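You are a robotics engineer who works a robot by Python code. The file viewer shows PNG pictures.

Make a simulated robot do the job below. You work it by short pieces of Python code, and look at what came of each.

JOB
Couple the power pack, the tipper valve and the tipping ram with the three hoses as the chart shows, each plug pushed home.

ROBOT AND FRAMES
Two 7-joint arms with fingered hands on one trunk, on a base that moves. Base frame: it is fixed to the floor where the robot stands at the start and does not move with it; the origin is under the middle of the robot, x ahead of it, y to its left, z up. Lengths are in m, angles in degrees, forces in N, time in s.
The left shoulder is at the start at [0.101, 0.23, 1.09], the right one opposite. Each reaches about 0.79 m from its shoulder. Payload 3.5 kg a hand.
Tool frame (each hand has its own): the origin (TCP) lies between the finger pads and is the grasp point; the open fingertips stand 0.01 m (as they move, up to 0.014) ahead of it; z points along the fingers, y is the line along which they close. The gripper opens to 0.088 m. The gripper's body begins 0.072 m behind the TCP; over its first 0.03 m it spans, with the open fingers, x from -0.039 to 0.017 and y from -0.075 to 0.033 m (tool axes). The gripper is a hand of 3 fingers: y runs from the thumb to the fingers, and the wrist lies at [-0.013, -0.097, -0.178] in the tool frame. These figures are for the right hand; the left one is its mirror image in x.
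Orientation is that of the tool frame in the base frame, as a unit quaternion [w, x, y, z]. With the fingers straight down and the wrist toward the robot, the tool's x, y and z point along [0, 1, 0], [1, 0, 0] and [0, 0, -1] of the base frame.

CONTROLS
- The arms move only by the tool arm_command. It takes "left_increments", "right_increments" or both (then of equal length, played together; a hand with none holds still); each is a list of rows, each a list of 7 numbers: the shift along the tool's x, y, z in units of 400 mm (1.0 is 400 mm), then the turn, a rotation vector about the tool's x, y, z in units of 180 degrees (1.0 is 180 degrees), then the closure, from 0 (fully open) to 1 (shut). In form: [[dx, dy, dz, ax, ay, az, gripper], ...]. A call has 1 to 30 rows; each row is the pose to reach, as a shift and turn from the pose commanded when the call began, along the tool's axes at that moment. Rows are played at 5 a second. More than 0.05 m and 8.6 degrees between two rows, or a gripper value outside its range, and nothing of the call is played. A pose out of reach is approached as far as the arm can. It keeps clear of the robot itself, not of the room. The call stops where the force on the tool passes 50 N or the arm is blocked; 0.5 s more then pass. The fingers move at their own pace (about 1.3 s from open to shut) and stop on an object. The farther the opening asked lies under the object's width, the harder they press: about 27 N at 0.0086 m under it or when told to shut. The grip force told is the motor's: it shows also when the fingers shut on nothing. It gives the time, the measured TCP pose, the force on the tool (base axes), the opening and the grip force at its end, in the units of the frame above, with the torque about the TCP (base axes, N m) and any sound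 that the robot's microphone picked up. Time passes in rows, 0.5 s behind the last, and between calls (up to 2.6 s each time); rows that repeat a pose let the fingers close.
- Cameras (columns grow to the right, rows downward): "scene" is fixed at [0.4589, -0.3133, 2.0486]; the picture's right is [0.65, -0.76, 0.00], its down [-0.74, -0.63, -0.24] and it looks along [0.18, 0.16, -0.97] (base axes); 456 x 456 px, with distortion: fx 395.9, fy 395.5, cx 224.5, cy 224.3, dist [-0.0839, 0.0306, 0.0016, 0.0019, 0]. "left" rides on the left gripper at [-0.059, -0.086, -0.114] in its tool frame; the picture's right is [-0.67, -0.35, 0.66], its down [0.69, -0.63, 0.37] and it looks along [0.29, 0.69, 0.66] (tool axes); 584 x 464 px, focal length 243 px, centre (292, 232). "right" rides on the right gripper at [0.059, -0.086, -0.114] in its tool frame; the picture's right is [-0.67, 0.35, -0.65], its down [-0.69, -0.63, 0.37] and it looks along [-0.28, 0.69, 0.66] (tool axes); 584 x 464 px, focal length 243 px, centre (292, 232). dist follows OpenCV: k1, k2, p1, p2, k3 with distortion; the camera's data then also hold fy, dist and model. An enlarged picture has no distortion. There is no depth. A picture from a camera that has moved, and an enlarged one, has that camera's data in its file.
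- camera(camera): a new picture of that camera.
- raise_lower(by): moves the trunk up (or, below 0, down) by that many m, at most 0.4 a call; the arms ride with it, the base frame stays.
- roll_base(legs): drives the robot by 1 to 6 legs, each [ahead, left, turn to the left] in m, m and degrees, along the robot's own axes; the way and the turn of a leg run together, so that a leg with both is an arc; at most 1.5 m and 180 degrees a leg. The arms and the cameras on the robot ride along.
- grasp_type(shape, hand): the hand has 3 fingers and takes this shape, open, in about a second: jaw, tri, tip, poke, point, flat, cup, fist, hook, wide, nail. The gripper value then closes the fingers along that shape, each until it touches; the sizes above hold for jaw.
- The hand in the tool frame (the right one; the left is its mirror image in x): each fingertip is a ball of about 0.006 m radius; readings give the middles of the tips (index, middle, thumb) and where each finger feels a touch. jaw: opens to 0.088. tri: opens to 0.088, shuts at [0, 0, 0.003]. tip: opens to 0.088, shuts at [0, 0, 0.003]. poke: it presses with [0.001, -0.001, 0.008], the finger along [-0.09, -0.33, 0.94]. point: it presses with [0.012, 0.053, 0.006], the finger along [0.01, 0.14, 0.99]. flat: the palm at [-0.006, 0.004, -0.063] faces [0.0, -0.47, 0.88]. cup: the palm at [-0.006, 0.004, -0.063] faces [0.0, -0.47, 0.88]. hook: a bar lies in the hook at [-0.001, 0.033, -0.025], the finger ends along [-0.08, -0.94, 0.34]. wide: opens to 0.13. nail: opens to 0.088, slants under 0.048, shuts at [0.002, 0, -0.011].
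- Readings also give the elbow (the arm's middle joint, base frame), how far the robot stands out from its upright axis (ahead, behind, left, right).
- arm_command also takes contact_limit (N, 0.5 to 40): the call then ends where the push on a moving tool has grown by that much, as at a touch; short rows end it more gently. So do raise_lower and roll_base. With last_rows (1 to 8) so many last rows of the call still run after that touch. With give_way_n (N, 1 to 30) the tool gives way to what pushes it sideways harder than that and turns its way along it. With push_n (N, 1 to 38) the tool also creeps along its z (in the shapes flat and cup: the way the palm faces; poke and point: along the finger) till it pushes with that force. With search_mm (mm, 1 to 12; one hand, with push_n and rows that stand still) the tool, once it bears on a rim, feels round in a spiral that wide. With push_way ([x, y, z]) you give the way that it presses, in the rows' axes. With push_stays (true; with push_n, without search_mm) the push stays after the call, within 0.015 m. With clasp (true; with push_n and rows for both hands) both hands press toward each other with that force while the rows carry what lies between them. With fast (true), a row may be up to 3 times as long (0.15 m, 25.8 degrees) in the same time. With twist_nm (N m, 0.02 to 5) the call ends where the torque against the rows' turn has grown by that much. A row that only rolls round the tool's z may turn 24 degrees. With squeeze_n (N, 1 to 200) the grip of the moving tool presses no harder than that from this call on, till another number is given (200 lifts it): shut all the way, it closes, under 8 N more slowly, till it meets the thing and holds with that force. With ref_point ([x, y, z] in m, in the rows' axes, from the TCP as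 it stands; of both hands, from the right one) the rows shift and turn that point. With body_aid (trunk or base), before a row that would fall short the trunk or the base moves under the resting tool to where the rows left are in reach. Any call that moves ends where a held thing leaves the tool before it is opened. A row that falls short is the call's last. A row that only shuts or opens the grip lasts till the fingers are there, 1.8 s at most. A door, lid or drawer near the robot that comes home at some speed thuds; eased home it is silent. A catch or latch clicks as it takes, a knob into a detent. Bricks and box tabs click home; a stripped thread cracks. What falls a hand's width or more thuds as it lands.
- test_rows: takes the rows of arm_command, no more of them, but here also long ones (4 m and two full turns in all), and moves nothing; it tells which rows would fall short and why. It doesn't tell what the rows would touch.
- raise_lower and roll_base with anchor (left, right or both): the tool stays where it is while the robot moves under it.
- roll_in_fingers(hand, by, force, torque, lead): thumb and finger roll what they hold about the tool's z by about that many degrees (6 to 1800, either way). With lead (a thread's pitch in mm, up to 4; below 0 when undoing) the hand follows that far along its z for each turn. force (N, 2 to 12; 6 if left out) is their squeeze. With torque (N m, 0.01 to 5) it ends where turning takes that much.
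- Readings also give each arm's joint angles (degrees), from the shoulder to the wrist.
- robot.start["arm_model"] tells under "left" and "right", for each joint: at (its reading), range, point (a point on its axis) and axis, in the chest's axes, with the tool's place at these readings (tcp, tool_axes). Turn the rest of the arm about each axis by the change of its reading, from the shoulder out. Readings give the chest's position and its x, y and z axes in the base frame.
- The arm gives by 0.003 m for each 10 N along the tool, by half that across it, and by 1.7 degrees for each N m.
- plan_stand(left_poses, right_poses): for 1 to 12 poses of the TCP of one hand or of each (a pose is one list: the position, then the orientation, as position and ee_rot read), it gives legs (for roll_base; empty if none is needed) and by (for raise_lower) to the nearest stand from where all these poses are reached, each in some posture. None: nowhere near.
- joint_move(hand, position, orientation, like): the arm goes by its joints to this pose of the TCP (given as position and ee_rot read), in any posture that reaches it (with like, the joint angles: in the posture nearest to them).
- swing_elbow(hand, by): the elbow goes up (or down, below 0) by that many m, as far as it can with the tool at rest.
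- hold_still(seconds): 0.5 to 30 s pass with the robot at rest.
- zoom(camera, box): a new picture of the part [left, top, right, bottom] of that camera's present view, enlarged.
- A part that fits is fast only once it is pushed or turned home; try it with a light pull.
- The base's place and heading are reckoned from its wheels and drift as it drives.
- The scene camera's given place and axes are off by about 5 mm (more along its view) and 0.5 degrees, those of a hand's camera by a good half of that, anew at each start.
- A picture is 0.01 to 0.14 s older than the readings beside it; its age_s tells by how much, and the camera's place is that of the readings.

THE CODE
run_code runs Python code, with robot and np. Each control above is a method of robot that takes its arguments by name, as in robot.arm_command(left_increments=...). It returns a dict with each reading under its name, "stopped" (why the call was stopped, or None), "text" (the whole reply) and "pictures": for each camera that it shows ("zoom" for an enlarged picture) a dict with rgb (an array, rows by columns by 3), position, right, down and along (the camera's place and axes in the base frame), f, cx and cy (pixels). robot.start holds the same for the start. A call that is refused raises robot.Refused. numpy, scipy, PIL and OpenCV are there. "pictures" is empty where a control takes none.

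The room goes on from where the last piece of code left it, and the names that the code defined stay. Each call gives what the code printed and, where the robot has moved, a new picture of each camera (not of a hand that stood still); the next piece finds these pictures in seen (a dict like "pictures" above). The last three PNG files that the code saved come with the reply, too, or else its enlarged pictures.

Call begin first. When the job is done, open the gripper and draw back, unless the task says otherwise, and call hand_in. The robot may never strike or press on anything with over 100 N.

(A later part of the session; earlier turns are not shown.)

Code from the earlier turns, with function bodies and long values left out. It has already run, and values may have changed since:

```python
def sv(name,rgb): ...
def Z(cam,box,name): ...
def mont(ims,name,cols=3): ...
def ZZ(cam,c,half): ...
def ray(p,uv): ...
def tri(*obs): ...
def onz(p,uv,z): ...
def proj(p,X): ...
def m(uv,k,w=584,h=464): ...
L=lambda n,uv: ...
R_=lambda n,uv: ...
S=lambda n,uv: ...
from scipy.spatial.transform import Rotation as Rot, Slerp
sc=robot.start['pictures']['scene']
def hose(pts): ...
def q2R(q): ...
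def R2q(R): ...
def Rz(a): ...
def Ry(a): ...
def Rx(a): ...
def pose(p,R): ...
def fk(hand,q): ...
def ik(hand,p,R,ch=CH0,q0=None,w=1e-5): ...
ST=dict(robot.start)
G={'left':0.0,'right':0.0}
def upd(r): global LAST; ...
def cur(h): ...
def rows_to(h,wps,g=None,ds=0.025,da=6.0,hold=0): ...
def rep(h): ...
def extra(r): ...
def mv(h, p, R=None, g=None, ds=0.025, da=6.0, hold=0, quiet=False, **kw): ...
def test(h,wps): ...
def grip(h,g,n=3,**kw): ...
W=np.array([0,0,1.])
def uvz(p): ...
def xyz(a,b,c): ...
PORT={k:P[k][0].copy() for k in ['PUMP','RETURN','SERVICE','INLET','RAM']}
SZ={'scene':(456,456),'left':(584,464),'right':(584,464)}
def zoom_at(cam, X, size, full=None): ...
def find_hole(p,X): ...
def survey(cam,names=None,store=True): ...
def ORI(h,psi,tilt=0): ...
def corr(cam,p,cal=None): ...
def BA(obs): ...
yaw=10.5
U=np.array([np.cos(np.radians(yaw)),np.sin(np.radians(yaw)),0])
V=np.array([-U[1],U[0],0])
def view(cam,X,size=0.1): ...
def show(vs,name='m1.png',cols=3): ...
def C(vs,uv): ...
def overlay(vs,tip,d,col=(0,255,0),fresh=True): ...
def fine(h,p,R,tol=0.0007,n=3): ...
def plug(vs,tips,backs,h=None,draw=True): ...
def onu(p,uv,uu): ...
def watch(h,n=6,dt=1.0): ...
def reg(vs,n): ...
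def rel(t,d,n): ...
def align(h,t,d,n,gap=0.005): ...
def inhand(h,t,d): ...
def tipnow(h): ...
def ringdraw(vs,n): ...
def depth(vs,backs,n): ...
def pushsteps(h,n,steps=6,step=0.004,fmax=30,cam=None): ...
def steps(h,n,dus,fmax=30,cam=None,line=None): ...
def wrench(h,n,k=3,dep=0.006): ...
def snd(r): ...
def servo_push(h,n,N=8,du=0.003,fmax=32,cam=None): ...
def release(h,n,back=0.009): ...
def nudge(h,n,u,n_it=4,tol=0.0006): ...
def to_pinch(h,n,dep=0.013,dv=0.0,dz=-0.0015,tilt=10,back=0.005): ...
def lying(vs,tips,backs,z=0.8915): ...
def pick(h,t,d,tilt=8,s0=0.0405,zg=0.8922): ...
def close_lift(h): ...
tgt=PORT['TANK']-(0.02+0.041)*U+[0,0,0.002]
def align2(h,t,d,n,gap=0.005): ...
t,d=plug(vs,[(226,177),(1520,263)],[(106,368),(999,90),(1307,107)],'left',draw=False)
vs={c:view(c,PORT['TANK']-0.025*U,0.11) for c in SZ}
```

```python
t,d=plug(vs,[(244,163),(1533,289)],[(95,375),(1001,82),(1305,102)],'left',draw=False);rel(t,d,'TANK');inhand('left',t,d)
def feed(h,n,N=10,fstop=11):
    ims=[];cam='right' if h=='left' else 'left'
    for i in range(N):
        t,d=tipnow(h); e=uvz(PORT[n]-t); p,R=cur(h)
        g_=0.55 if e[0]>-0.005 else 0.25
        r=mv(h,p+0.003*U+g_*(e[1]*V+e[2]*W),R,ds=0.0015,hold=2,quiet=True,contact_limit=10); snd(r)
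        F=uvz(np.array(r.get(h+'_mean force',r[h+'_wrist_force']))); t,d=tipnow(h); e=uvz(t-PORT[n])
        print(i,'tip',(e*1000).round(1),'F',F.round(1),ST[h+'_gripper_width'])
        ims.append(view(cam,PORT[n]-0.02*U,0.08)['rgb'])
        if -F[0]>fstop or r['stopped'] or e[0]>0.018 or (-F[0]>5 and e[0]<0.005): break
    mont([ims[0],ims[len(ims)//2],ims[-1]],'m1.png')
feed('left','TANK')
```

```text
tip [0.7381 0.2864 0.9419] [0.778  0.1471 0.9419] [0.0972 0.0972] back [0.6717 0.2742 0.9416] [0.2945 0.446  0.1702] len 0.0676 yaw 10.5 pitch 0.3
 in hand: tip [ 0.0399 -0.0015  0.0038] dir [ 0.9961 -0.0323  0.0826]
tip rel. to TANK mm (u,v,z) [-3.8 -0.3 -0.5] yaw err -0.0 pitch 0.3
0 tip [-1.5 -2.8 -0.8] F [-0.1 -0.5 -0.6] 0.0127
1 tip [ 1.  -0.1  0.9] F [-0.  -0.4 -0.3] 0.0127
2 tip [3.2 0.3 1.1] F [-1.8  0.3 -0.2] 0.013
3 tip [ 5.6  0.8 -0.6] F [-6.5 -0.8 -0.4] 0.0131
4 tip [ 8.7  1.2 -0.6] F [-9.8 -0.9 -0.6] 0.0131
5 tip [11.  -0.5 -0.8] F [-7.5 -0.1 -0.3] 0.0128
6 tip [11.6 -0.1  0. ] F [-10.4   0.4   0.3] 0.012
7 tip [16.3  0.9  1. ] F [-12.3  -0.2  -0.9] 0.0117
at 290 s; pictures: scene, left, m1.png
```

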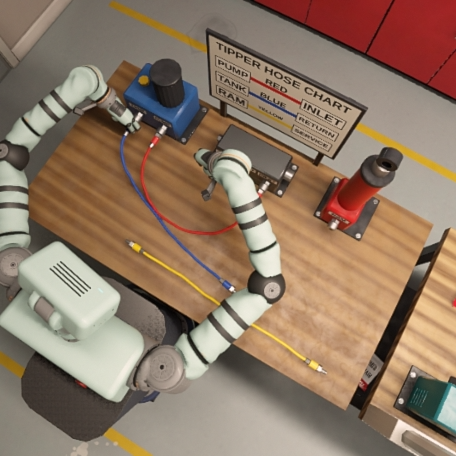

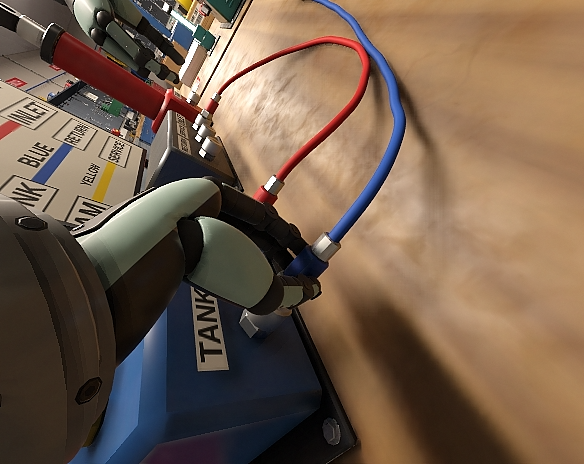

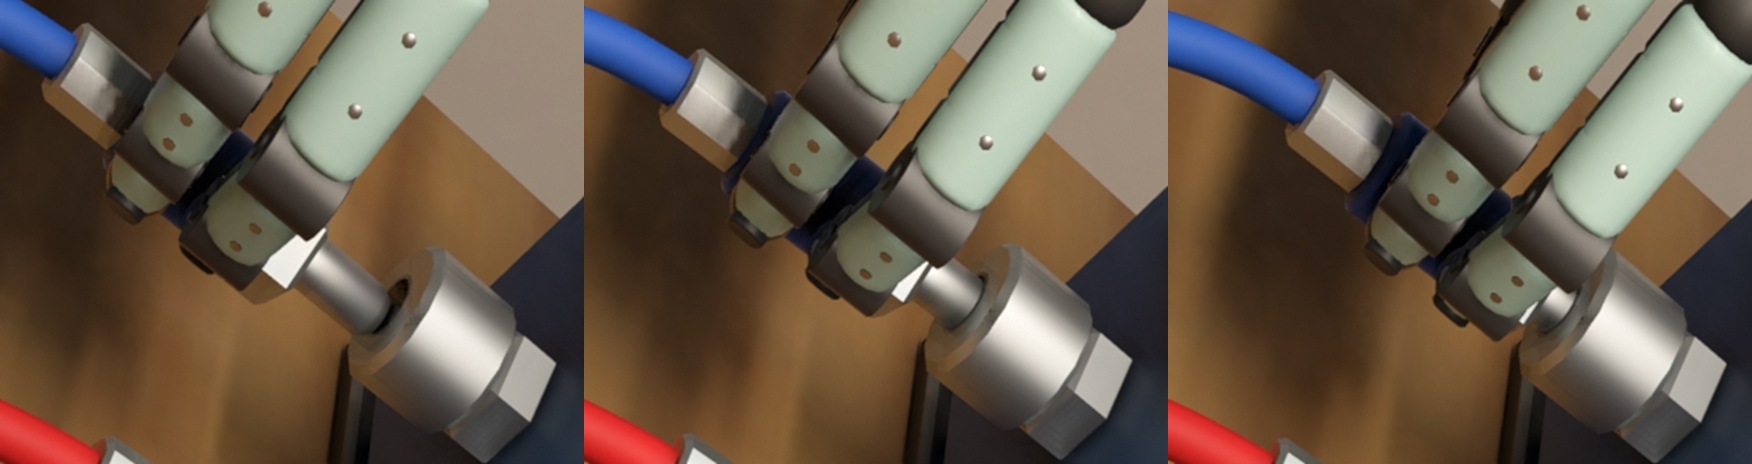

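```python
to_pinch('left','TANK',dep=0.0125,back=0.004)
vs={c:view(c,PORT['TANK']-0.025*U,0.10) for c in SZ};show(vs)
```

```text
left t 290.9 p [0.7159, 0.2839, 0.9428] F [-4.3, -0.6, 0.5] T [0.01, 0.0, 0.1] w 0.0117 gf 8.2 q [91.0, 65.3, -62.4, 64.7, 153.7, -96.9, -44.4] stop None
left t 293.0 p [0.7158, 0.2843, 0.9427] F [-0.5, -0.1, 0.2] T [-0.03, 0.04, 0.03] w 0.0317 gf 0.1 q [90.9, 65.5, -62.3, 65.0, 153.7, -96.8, -44.4] stop None
   tips [[-0.0069, 0.023, 0.0035], [0.007, 0.0234, 0.0026], [-0.0002, -0.0239, 0.0026]]
   > left_mean force: [-0.66, -0.17, -0.14]
   > right_mean force: [0.04, -0.01, -0.01]
   > left joints allow a turn about the tool's z of: [30.0, -200.0]
left t 294.7 p [0.7014, 0.2807, 1.0016] F [0.3, -0.7, 0.0] T [0.0, -0.03, 0.0] w 0.0317 gf 0.0 q [96.3, 68.4, -61.4, 67.1, 157.9, -103.0, -37.0] stop None
left t 297.6 p [0.7013, 0.2806, 1.0017] F [0.2, 0.9, 0.4] T [0.0, 0.01, 0.02] w 0.029 gf 0.1 q [96.3, 68.4, -61.4, 67.2, 157.9, -103.0, -37.0] stop None
   tips [[0.0, 0.0202, 0.0028], [0.0083, -0.003, -0.0403], [0.0006, -0.0205, 0.0026]]
   > left_mean force: [-0.06, -0.24, -0.14]
   > right_mean force: [0.17, 0.02, -0.05]
   > left joints allow a turn about the tool's z of: [20.0, -200.0]
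pinch err [ 1.1  0.8 -0.6]
left t 304.4 p [0.6951, 0.2796, 0.9438] F [0.3, 0.5, 1.5] T [0.01, 0.01, 0.04] w 0.0076 gf 18.2 q [86.4, 73.5, -59.4, 80.5, 146.4, -84.9, -43.9] stop None
   tips [[-0.0013, 0.0083, 0.0028], [0.0068, -0.0028, -0.0473], [-0.0003, -0.0107, 0.0023]]
   > left_mean force: [0.09, 0.03, 0.63]
   > left_touch: [[-0.0004, 0.0047, 0.0039], -, [-0.0008, -0.0062, 0.0046]]
   > right_mean force: [0.03, -0.01, 0.11]
   > left joints allow a turn about the tool's z of: [40.0, -160.0]
at 304 s; pictures: scene, left, m1.png
```

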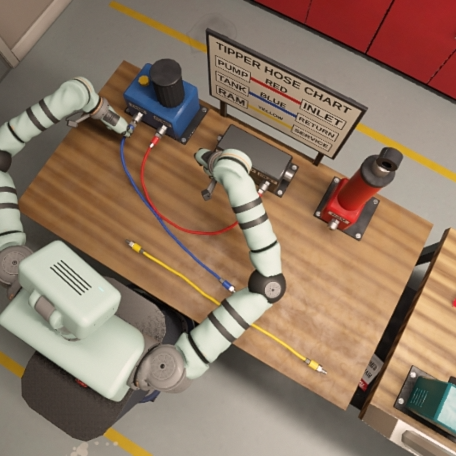

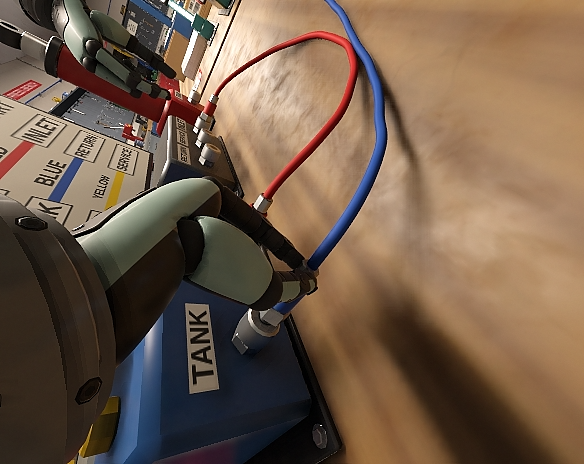

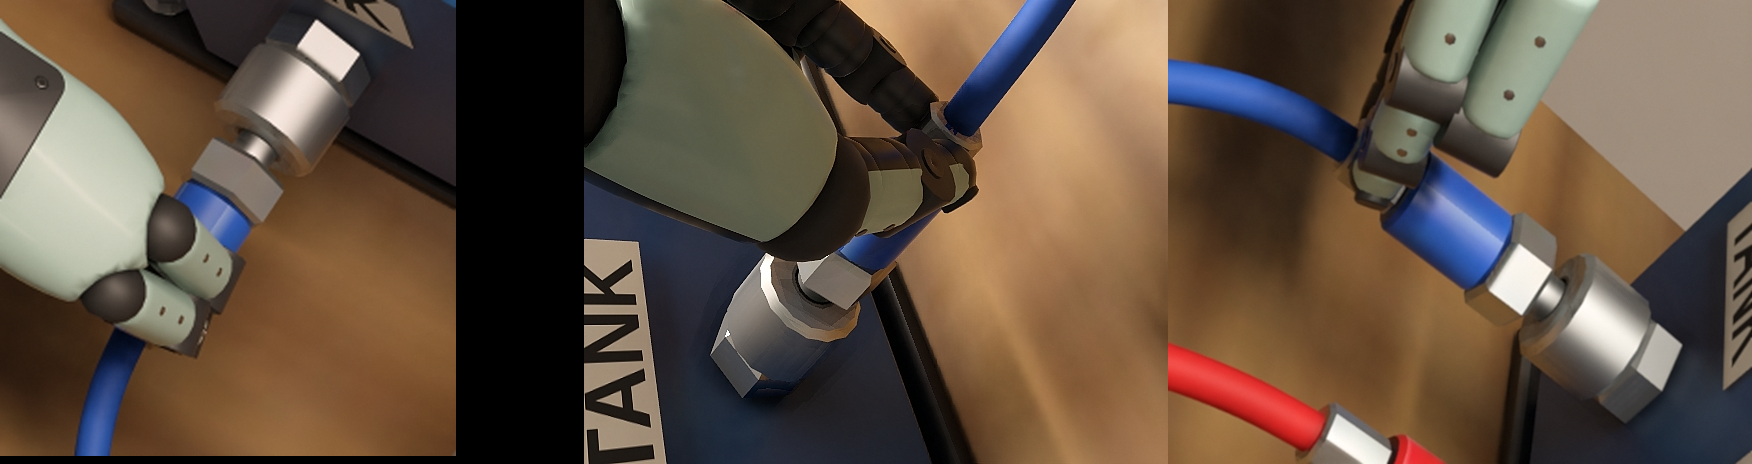

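```python
servo_push('left','TANK',9,du=0.003,fmax=36)
```

```text
0 tcp [-46.2   0.    1.5] F [-2.2  0.2  0.1] M [ 0.01  0.01 -0.01] w 0.0072
1 tcp [-46.3  -0.6   3.6] F [-8.1 -0.5  1.8] M [-0.01  0.09  0.01] w 0.0074
2 tcp [-43.9  -0.3   4.8] F [-14.8  -1.1   0.5] M [-0.01  0.02  0.02] w 0.0077
3 tcp [-43.6  -0.2   4. ] F [-18.5  -1.3   1. ] M [ 0.04  0.1  -0.  ] w 0.0077
4 tcp [-42.   -2.    4.3] F [-26.1  -1.9   1.3] M [ 0.    0.11 -0.08] w 0.008
5 tcp [-40.8  -1.8   5.5] F [-31.8  -1.9   0.2] M [ 0.02  0.05 -0.12] w 0.0081
   SOUND ['heard: snap']
6 tcp [-38.   -0.4   5.4] F [-25.4  -2.6   0.6] M [ 0.01  0.07 -0.05] w 0.0081
at 317 s; pictures: scene, left, m1.png
```

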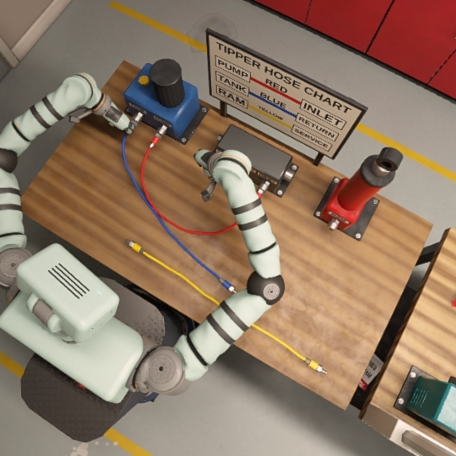

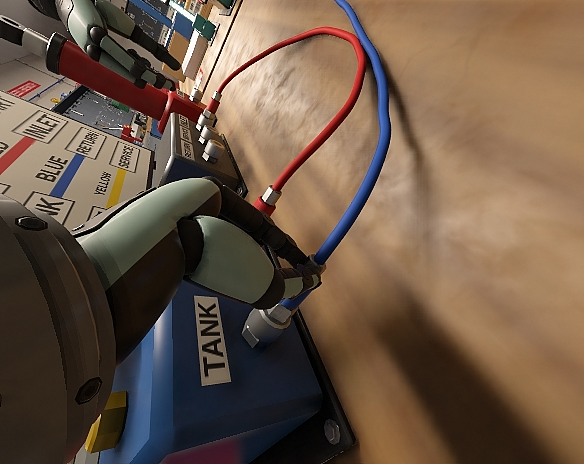

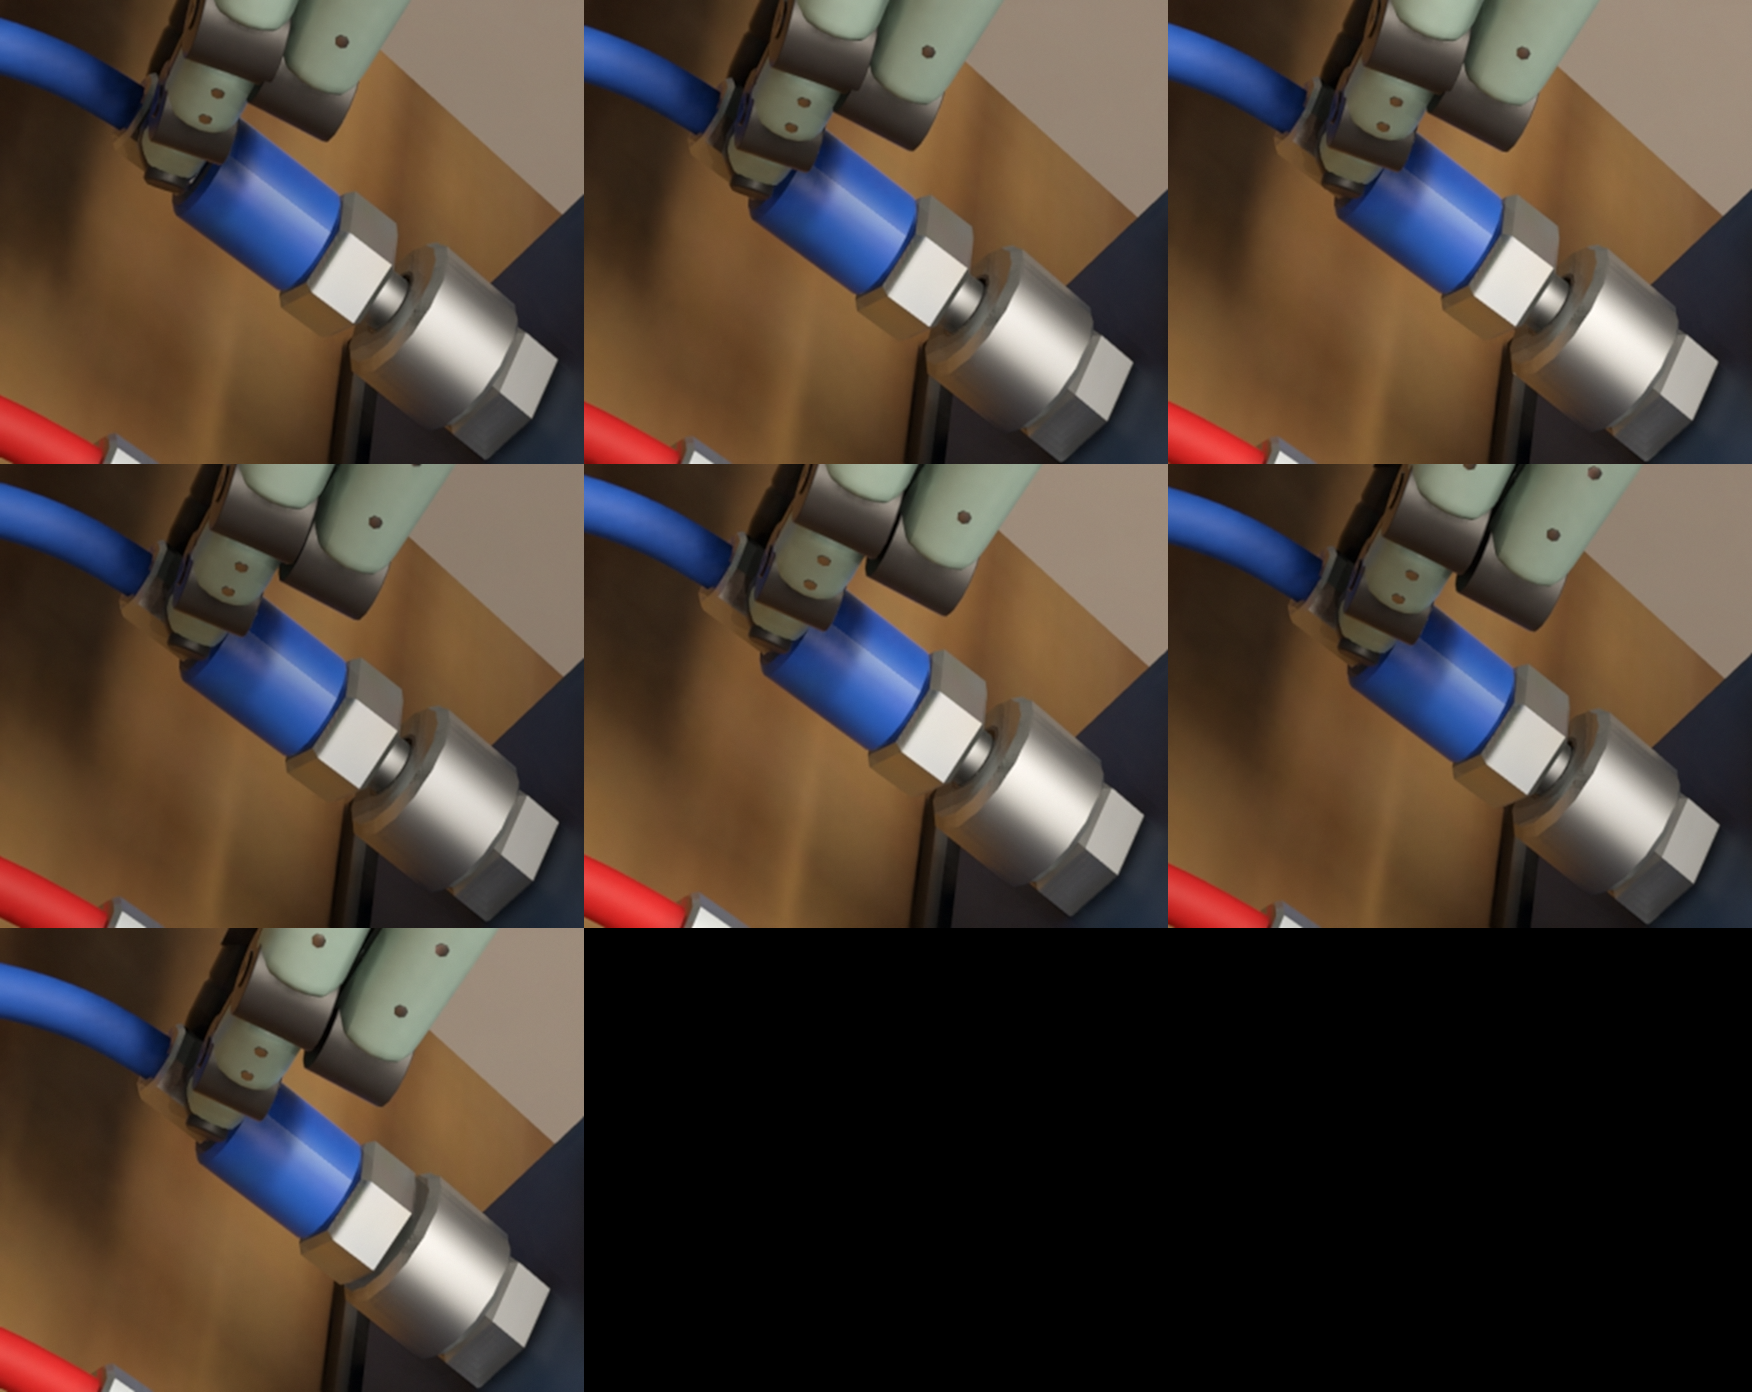

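```python
release('left','TANK',back=0.009)
v1=view('right',PORT['TANK']-0.02*U,0.08)
mv('left',xyz(0.66,0.10,1.05),ORI('left',30,0),hold=1,quiet=True)
Xc=onz(corr('scene',sc),(230,287),0.891);print(uvz(Xc))
test('right',[(xyz(0.55,-0.33,1.0),ORI('right',-50,8)),(Xc+[0,0,0.1],ORI('right',-88,8)),(Xc,ORI('right',-88,8))])
print(robot.plan_stand(right_poses=[pose(Xc,ORI('right',-88,8)),pose(PORT['RETURN']-0.02*U,ORI('right',yaw,8))])['text'])
vs={'scene':view('scene',Xc,0.13),'x':v1};show(vs)
```

```text
left t 318.4 p [0.7027, 0.2803, 0.9472] F [-1.3, -0.2, 3.8] T [-0.04, 0.03, -0.02] w 0.0081 gf 8.3 q [87.0, 71.7, -59.1, 77.4, 146.6, -86.6, -44.2] stop None
left t 320.2 p [0.7024, 0.2818, 0.9456] F [0.3, -0.3, 0.1] T [0.0, -0.01, -0.01] w 0.0338 gf 0.1 q [86.9, 71.8, -59.1, 77.6, 146.5, -86.5, -44.3] stop None
   tips [[0.0005, 0.0235, 0.0022], [0.0076, -0.0046, -0.0404], [-0.0013, -0.0232, 0.0019]]
   > left_mean force: [-0.55, -0.21, 1.3]
   > right_mean force: [-0.1, 0.1, -0.02]
   > left joints allow a turn about the tool's z of: [40.0, -160.0]
left t 321.9 p [0.6875, 0.279, 1.0058] F [1.5, 0.2, -0.3] T [0.01, 0.01, -0.01] w 0.0338 gf 0.1 q [92.7, 74.7, -58.0, 79.1, 151.1, -93.3, -37.2] stop None
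[ 0.4944 -0.3626  0.891 ]
right hand would fall short: row 8, 9, 10, 11 (row 8: joint 4 at its end (1 is at the shoulder); short by 0.022 m and 13.0 degrees; the last pose is in reach with the trunk moved by 0.1 m; with body_aid the robot looks for a place from which the rows are in reach)
right fingertips at the last pose, as now bent (base frame): [[0.574, -0.266, 0.89], [0.549, -0.268, 0.933], [0.529, -0.268, 0.89]]
legs: [[0.075, 0.15, 0.0]]
by: 0.1
at 323 s; pictures: scene, right, left, m1.png
```

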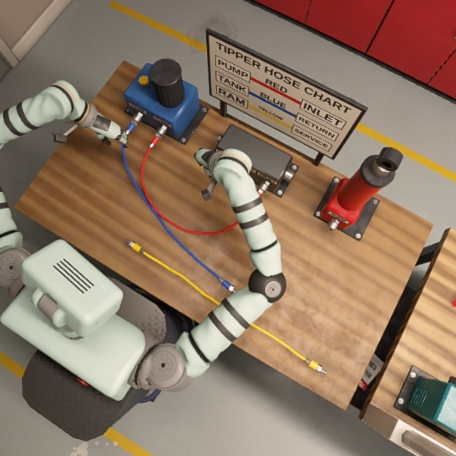

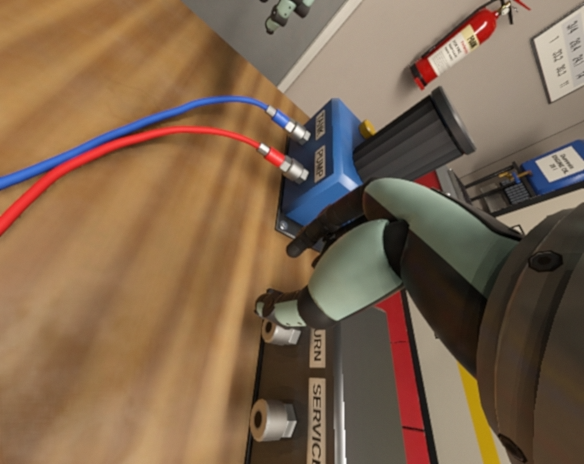

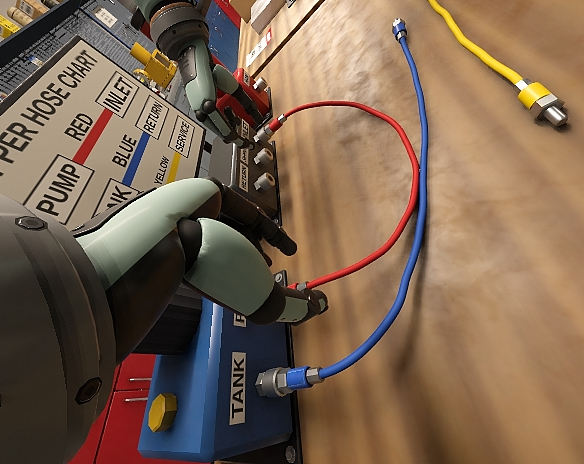

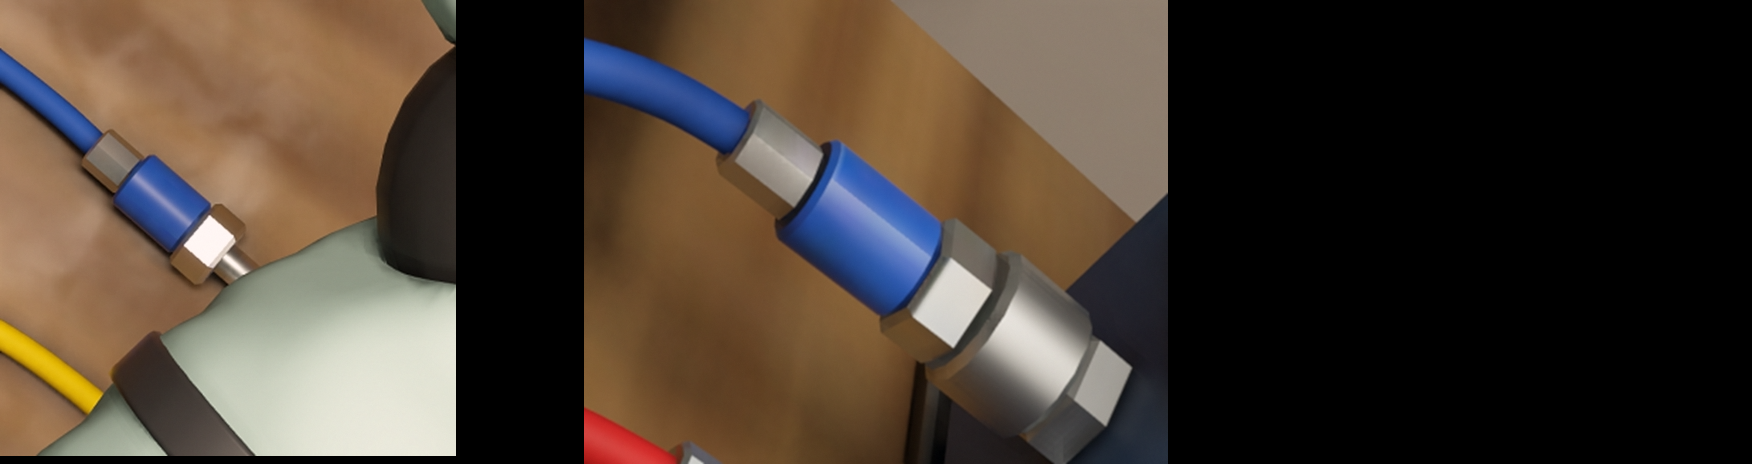

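```python
mv('right',xyz(0.62,-0.27,1.02),ORI('right',-40,8),quiet=True)
r=upd(robot.raise_lower(by=0.12)); print(ST['chest position'],ST['chest axes'],ST['trunk travel left (down, up)'],ST['stopped']);rep('left');rep('right')
test('right',[(xyz(0.55,-0.33,1.0),ORI('right',-50,8)),(Xc+[0,0,0.1],ORI('right',-92,8)),(Xc,ORI('right',-92,8)),(xyz(0.6,-0.25,0.95),ORI('right',-30,8)),(PORT['RETURN']-0.02*U,ORI('right',yaw,8))])
```

```text
[0.1527, -0.0796, 1.1839] [[0.9801, 0.1684, -0.1052], [-0.1694, 0.9855, -0.0002], [0.1037, 0.018, 0.9944]] [-0.262, 0.192] None
left t 327.1 p [0.6325, 0.218, 1.1701] F [-0.2, -0.1, 0.5] T [0.0, -0.01, 0.03] w 0.0338 gf 0.0 q [84.6, 67.9, -48.3, 84.7, 143.1, -96.3, -1.1] stop None
right t 327.1 p [0.6612, -0.153, 1.1418] F [0.8, -0.6, 0.3] T [-0.01, 0.01, 0.03] w 0.0327 gf 0.0 q [88.2, 72.1, -56.3, 114.6, 108.2, -82.9, 47.3] stop None
right hand would fall short: row 6, 7, 8 (row 6: joint 4 at its end (1 is at the shoulder); short by 0.003 m and 2.0 degrees; another posture of the arm reaches the last pose; with body_aid the robot looks for a place from which the rows are in reach)
right fingertips at the last pose, as now bent (base frame): [[0.773, 0.0, 0.939], [0.778, -0.024, 0.982], [0.781, -0.044, 0.939]]
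at 327 s; pictures: scene, right, left
```

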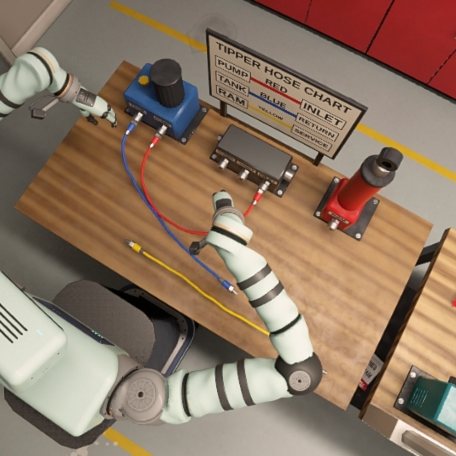

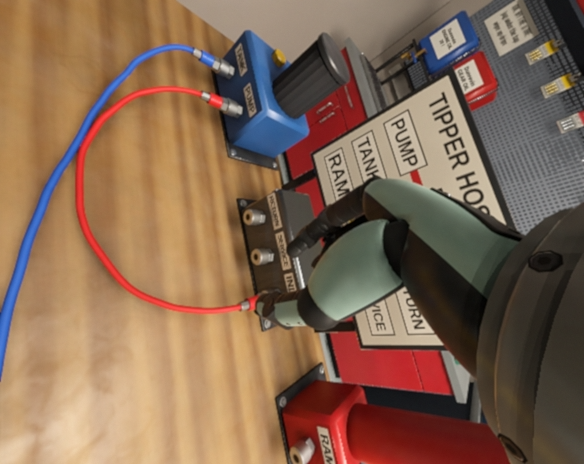

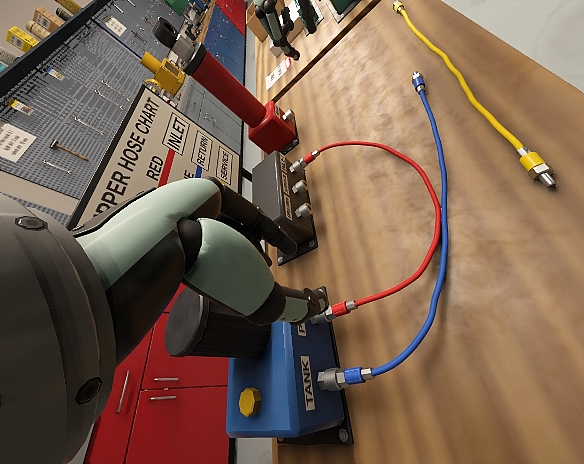

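```python
s0=view('scene',Xc,0.13)
upd(robot.grasp_type(shape='tri',hand='right')); G['right']=0; grip('right',0.5,2)
mv('right',xyz(0.56,-0.35,1.0),ORI('right',-70,8),quiet=True)
mv('right',Xc+0.02*U+[0,0,0.06],ORI('right',-90,8),hold=2)
vs={'scene':s0,'left':view('left',Xc,0.13),'right':view('right',Xc,0.13)};show(vs)
```

```text
right t 329.7 p [0.6583, -0.153, 1.1412] F [-0.4, 0.3, -0.2] T [-0.02, 0.01, 0.0] w 0.0447 gf 0.1 q [88.3, 72.2, -56.2, 114.7, 108.3, -83.0, 47.3] stop None
   tips [[0.0072, 0.0284, 0.0032], [-0.0075, 0.0273, 0.0033], [0.0002, -0.0299, 0.0024]]
   > left_mean force: [-0.09, 0.22, -0.12]
   > right_mean force: [0.21, -0.02, 0.04]
   > right joints allow a turn about the tool's z of: [130.0, -80.0]
right t 333.0 p [0.5729, -0.2632, 0.9504] F [0.5, 0.0, 1.2] T [0.01, 0.02, 0.0] w 0.0448 gf 0.0 q [66.4, 78.9, -72.8, 143.6, 74.1, -106.0, 126.3] stop None
   err mm [ 1.  -0.4 -0.6] deg [ 0.1 -0.1 -0.2]
   > left_mean force: [0.01, 0.4, -0.35]
   > right_mean force: [0.17, -0.07, -0.4]
   > right joints allow a turn about the tool's z of: [20.0, -330.0]
at 333 s; pictures: scene, right, m1.png
```

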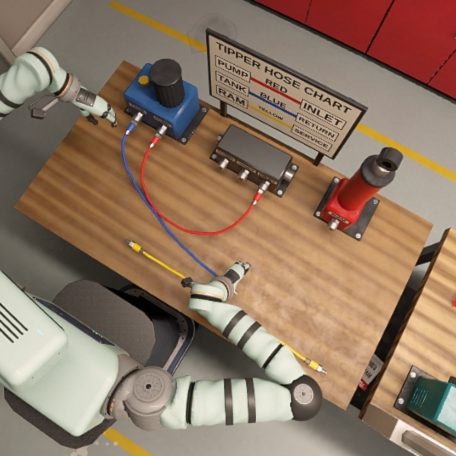

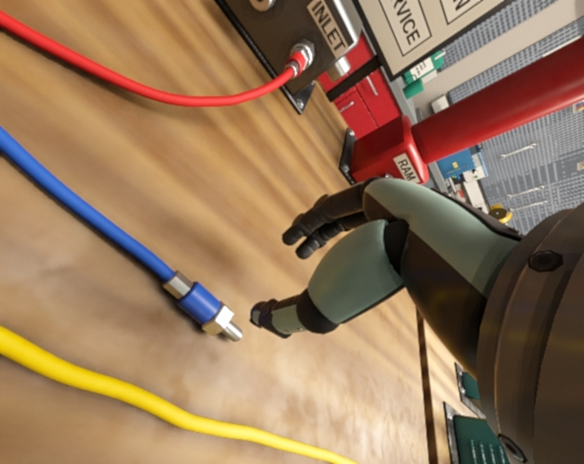

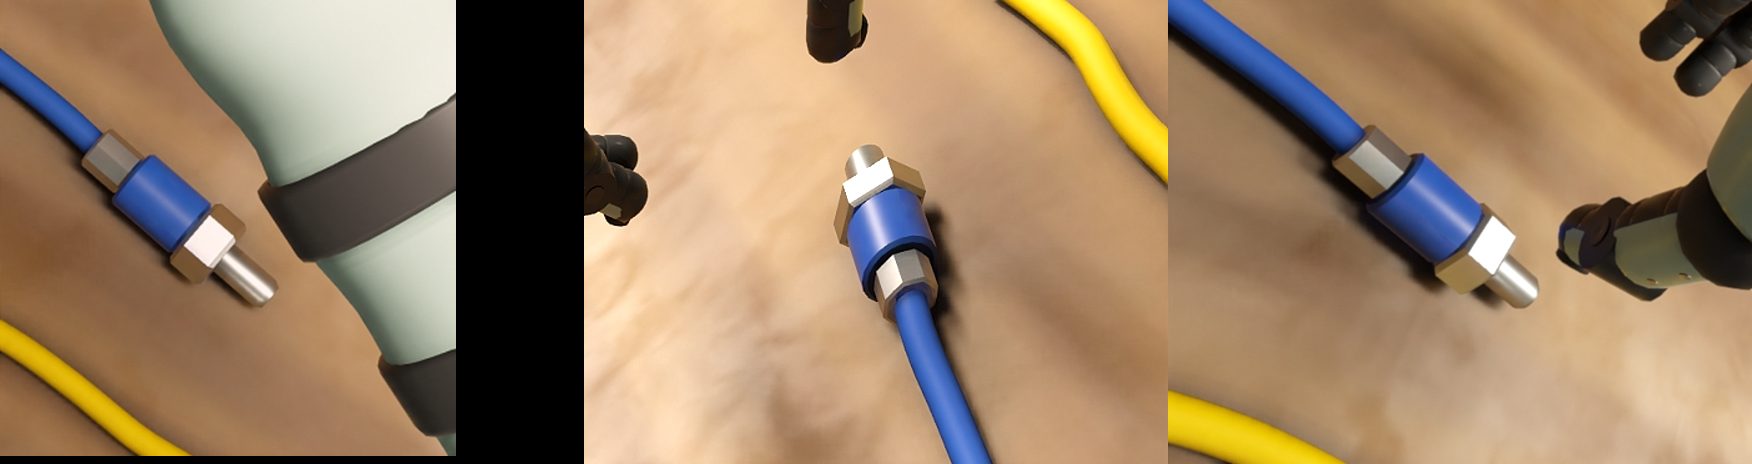

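```python
t,d=lying(vs,[(269,297),(1529,298)],[(95,145),(909,298),(1351,141)])
test('right',[(t-0.04*d,ORI('right',np.degrees(np.arctan2(d[1],d[0])),8))])
gp,Rg=pick('right',t,d,zg=0.892)
vs2={c:view(c,gp,0.1) for c in SZ};show(vs2,'m1.png')
```

```text
back [ 0.5499 -0.2274  0.8941] [0.7121 0.8053 1.4119] tips [[ 0.5502 -0.2954  0.8941]
 [ 0.548  -0.2943  0.8941]] len 0.06747729353005319 psi -90.67870213848423
every row is in reach
right fingertips at the last pose, as now bent (base frame): [[0.578, -0.25, 0.891], [0.578, -0.265, 0.893], [0.521, -0.256, 0.892]]
right t 334.3 p [0.5505, -0.2565, 0.9113] F [0.1, -0.6, -0.5] T [-0.03, 0.01, 0.0] w 0.0448 gf 0.0 q [61.1, 73.7, -77.0, 144.6, 67.2, -111.0, 133.7] stop None
   err mm [ 1.  -1.1 -0.7] deg [ 0.1 -0.1  0. ]
   > left_mean force: [-0.03, -0.33, -0.16]
   > right_mean force: [0.03, 0.3, -0.02]
   > right joints allow a turn about the tool's z of: [20.0, -330.0]
right t 338.2 p [0.5494, -0.2565, 0.8916] F [0.2, 0.7, -0.2] T [0.02, -0.02, -0.05] w 0.0448 gf 0.1 q [58.4, 72.1, -78.2, 142.6, 62.6, -109.7, 133.3] stop None
pick err [-0.1 -1.1 -0.4]
at 338 s; pictures: scene, right, m2.png, m1.png
```

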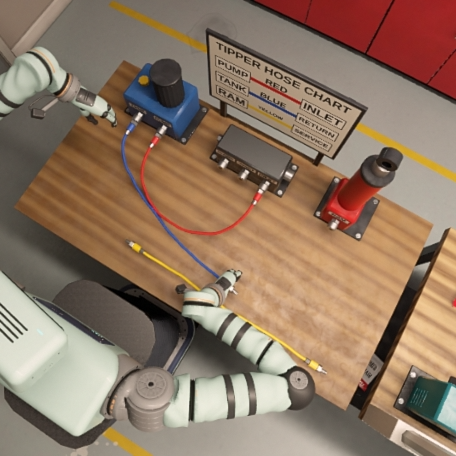

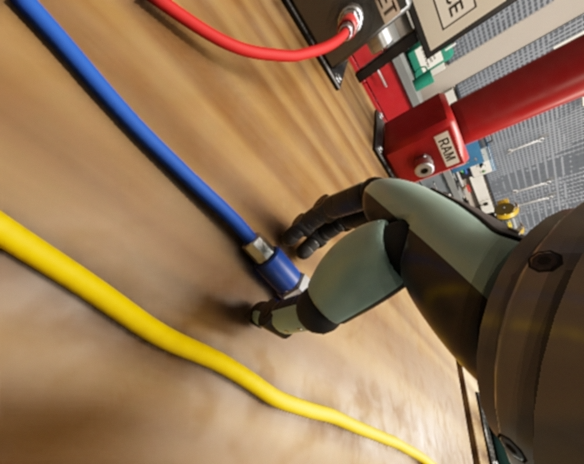

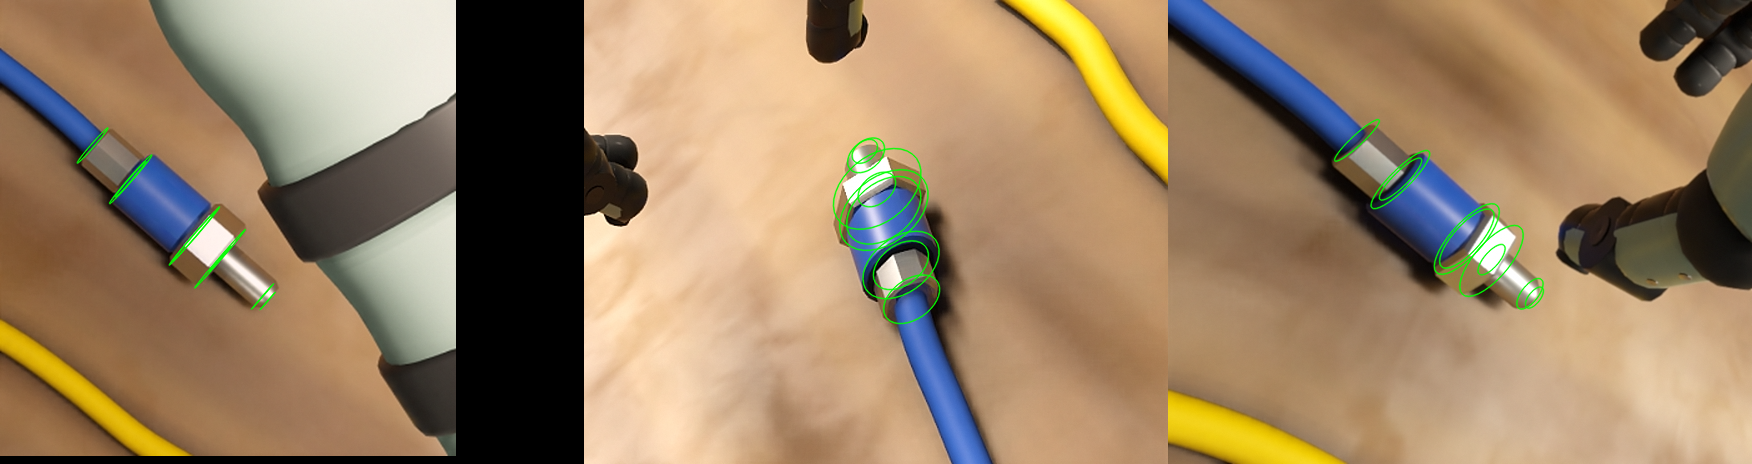

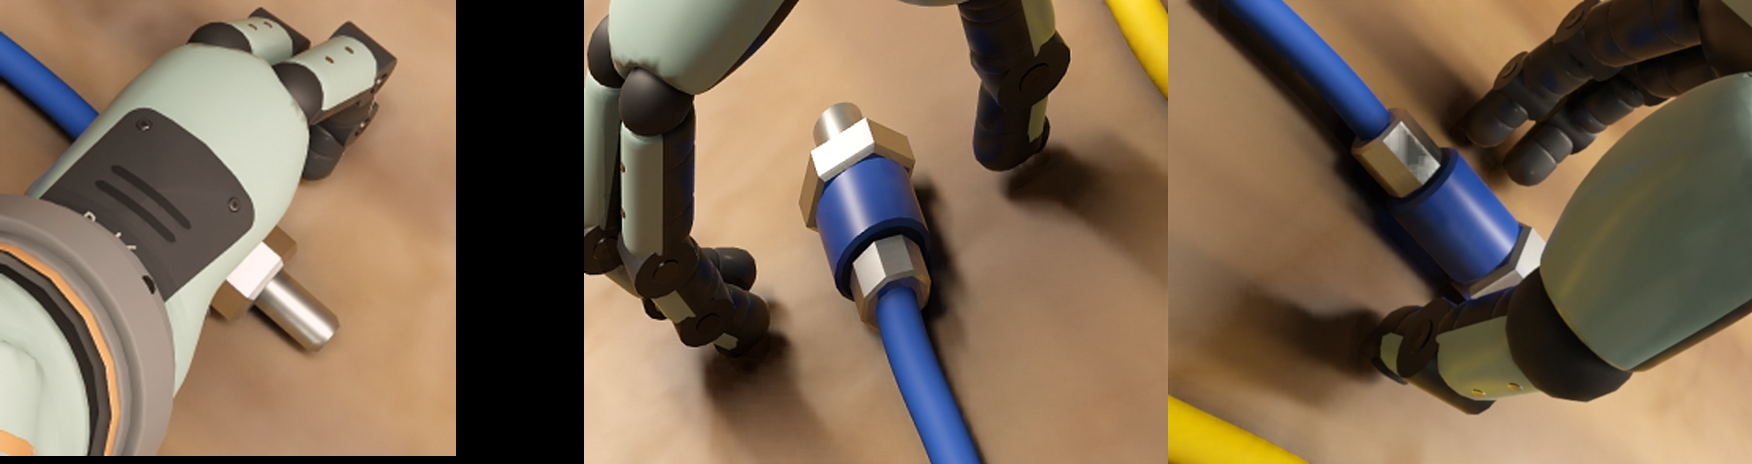

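```python
close_lift('right')
mv('right',xyz(0.54,-0.32,0.94),ORI('right',-72,8),ds=0.01,da=4)
mv('right',xyz(0.59,-0.24,0.965),ORI('right',-35,8),ds=0.01,da=4)
```

```text
right t 339.4 p [0.5494, -0.2565, 0.8916] F [0.0, 0.6, 0.5] T [-0.02, 0.02, 0.0] w 0.0262 gf 0.0 q [58.4, 72.1, -78.2, 142.6, 62.6, -109.7, 133.3] stop None
   tips [[0.0065, 0.0175, 0.0032], [-0.0085, 0.0177, 0.0031], [0.0005, -0.0172, 0.0014]]
   > left_mean force: [-0.05, 0.15, 0.04]
   > right_mean force: [0.09, -0.19, 0.12]
   > right joints allow a turn about the tool's z of: [20.0, -330.0]
right t 341.0 p [0.5495, -0.2565, 0.8915] F [-0.3, 0.5, -1.0] T [0.0, -0.03, -0.04] w 0.0168 gf 13.6 q [58.3, 72.1, -78.2, 142.6, 62.6, -109.7, 133.3] stop None
   tips [[0.0071, 0.0128, 0.003], [-0.0064, 0.0125, 0.0024], [0.001, -0.0131, 0.0017]]
   > left_mean force: [0.18, -0.24, 0.27]
   > right_mean force: [-0.06, 0.08, 0.11]
   > right_touch: [[0.007, 0.0103, 0.0033], [-0.0073, 0.0104, 0.003], [0.0006, -0.0094, 0.0018]]
   > right joints allow a turn about the tool's z of: [20.0, -330.0]
right t 342.3 p [0.5509, -0.2552, 0.9051] F [0.5, 0.3, -0.3] T [-0.03, 0.01, -0.01] w 0.0163 gf 14.0 q [60.0, 73.0, -77.0, 143.8, 65.9, -110.7, 133.4] stop None
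   err mm [1.4 1.3 1.6] deg [0. 0. 0.]
   > right_touch: [[0.0072, 0.0103, 0.0032], [-0.0075, 0.01, 0.0032], [-0.0001, -0.0087, 0.0018]]
   > right joints allow a turn about the tool's z of: [20.0, -330.0]
[[0.0071, 0.0128, 0.003], [-0.0064, 0.0125, 0.0024], [0.001, -0.0131, 0.0017]] [[0.0072, 0.0106, 0.0028], [-0.0062, 0.0101, 0.0033], [0.0, -0.0092, 0.0021]] 0.0163 13.4
[[0.0071, 0.0128, 0.003], [-0.0064, 0.0125, 0.0024], [0.0, -0.0132, 0.0023]] [[0.0074, 0.0103, 0.0028], [-0.007, 0.0103, 0.0032], [0.0003, -0.0083, 0.0022]] 0.0159 14.0
[[0.0071, 0.0128, 0.003], [-0.0064, 0.0125, 0.0024], [0.0, -0.0132, 0.0023]] [[0.0077, 0.0093, 0.003], [-0.0069, 0.0103, 0.0027], [0.0005, -0.0084, 0.0018]] 0.0153 14.8
right t 346.3 p [0.5892, -0.2162, 0.9402] F [0.6, -0.7, -0.9] T [0.02, -0.02, 0.0] w 0.0158 gf 14.2 q [65.8, 73.3, -72.0, 138.2, 66.2, -93.1, 104.7] stop None
   err mm [-0.1  0.   0.2] deg [-0.2  0.2 -0.1]
   > right_touch: [[0.007, 0.0089, 0.004], [-0.0066, 0.0107, 0.003], [0.0007, -0.0092, 0.0019]]
   > right joints allow a turn about the tool's z of: [40.0, -310.0]
right t 348.7 p [0.6235, -0.1262, 0.9642] F [0.0, -0.5, -0.5] T [-0.05, 0.01, 0.0] w 0.0154 gf 14.2 q [72.7, 65.7, -70.4, 124.2, 73.2, -65.6, 54.0] stop None
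   err mm [-0.4  2.3 -0.8] deg [-0.  -0.1 -0. ]
   > right_touch: [[0.0067, 0.0093, 0.0031], [-0.0068, 0.0098, 0.0026], [0.0005, -0.0103, 0.0022]]
   > right joints allow a turn about the tool's z of: [70.0, -280.0]
at 349 s; pictures: scene, right, m1.png
```

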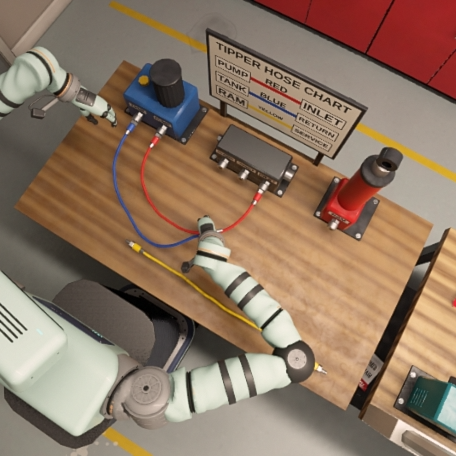

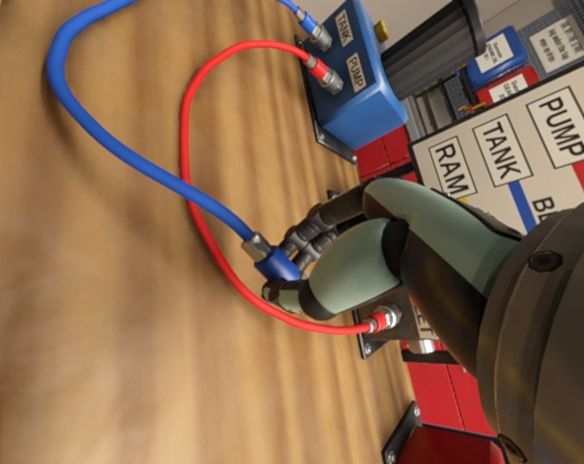

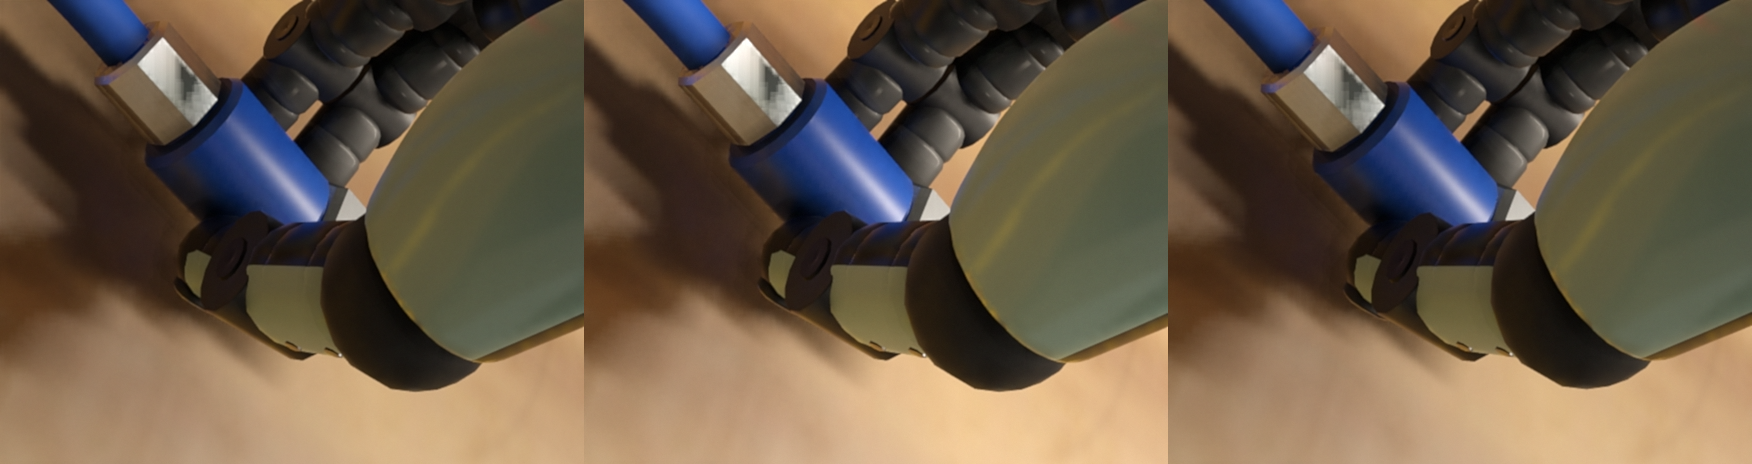

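```python
mv('right',xyz(0.665,-0.175,0.955),ORI('right',0,8),ds=0.01,da=4)
r=upd(robot.raise_lower(by=-0.11,anchor='both')); print(ST['chest position'],ST['stopped']);rep('left');rep('right')
mv('left',xyz(0.72,0.09,1.03),ORI('left',yaw+22,0),hold=1)
tgt=PORT['RETURN']-(0.02+0.039)*U+[0,0,0.003]
mv('right',tgt,ORI('right',yaw+3,8),ds=0.01,da=4,hold=2)
vs={c:view(c,PORT['RETURN']-0.035*U,0.125) for c in SZ};show(vs);print(ST['right_fingertips'])
```

```text
right t 351.3 p [0.6832, -0.0523, 0.9546] F [-0.7, 0.1, -0.8] T [-0.01, 0.01, 0.01] w 0.016 gf 14.6 q [76.0, 48.8, -68.7, 91.3, 108.1, -58.0, -14.0] stop None
   err mm [-2.6 -1.4 -0.4] deg [-0.1 -0.  -0. ]
   > right_touch: [[0.0068, 0.0084, 0.0024], [-0.0072, 0.0096, 0.0024], [0.0003, -0.0099, 0.0024]]
   > right joints allow a turn about the tool's z of: [120.0, -220.0]
[0.1924, -0.0719, 1.0719] None
left t 353.6 p [0.6311, 0.2178, 1.1726] F [0.1, -0.2, 0.4] T [0.03, -0.01, -0.05] w 0.0338 gf 0.0 q [107.4, 72.1, -47.6, 80.8, 156.6, -112.8, 13.6] stop None
right t 353.6 p [0.6841, -0.0508, 0.9565] F [0.6, 0.4, -0.3] T [0.01, -0.01, -0.01] w 0.0153 gf 14.4 q [94.6, 60.2, -64.4, 103.9, 117.9, -68.0, -0.1] stop None
left t 355.7 p [0.692, 0.2206, 1.0277] F [-1.0, -0.1, 0.5] T [-0.02, 0.0, 0.01] w 0.0338 gf 0.0 q [88.5, 66.4, -45.4, 83.5, 137.0, -95.4, 0.8] stop None
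   err mm [ 0.5  0.9 -2.3] deg [-0.   0.5  0. ]
   > right_touch: [[0.0069, 0.0088, 0.0031], [-0.0077, 0.0092, 0.0032], [-0.0006, -0.0097, 0.0023]]
   > left joints allow a turn about the tool's z of: [40.0, -160.0]
right t 357.7 p [0.7362, -0.0257, 0.9432] F [0.6, -0.5, -1.0] T [0.03, -0.04, 0.0] w 0.0147 gf 13.7 q [93.6, 47.7, -61.2, 80.4, 130.5, -78.7, -24.5] stop None
   err mm [-3.6  1.8 -1.4] deg [-0.2  0.2  0.1]
   > left_mean force: [0.29, -0.15, 0.04]
   > right_mean force: [-0.17, 0.01, -0.49]
   > right_touch: [[0.007, 0.0089, 0.0028], [-0.0078, 0.0094, 0.0031], [0.0006, -0.0103, 0.0027]]
   > right joints allow a turn about the tool's z of: [180.0, -60.0]
[[0.0071, 0.0128, 0.003], [-0.008, 0.0129, 0.0025], [0.0008, -0.0135, 0.0027]]
at 358 s; pictures: scene, right, left, m1.png
```

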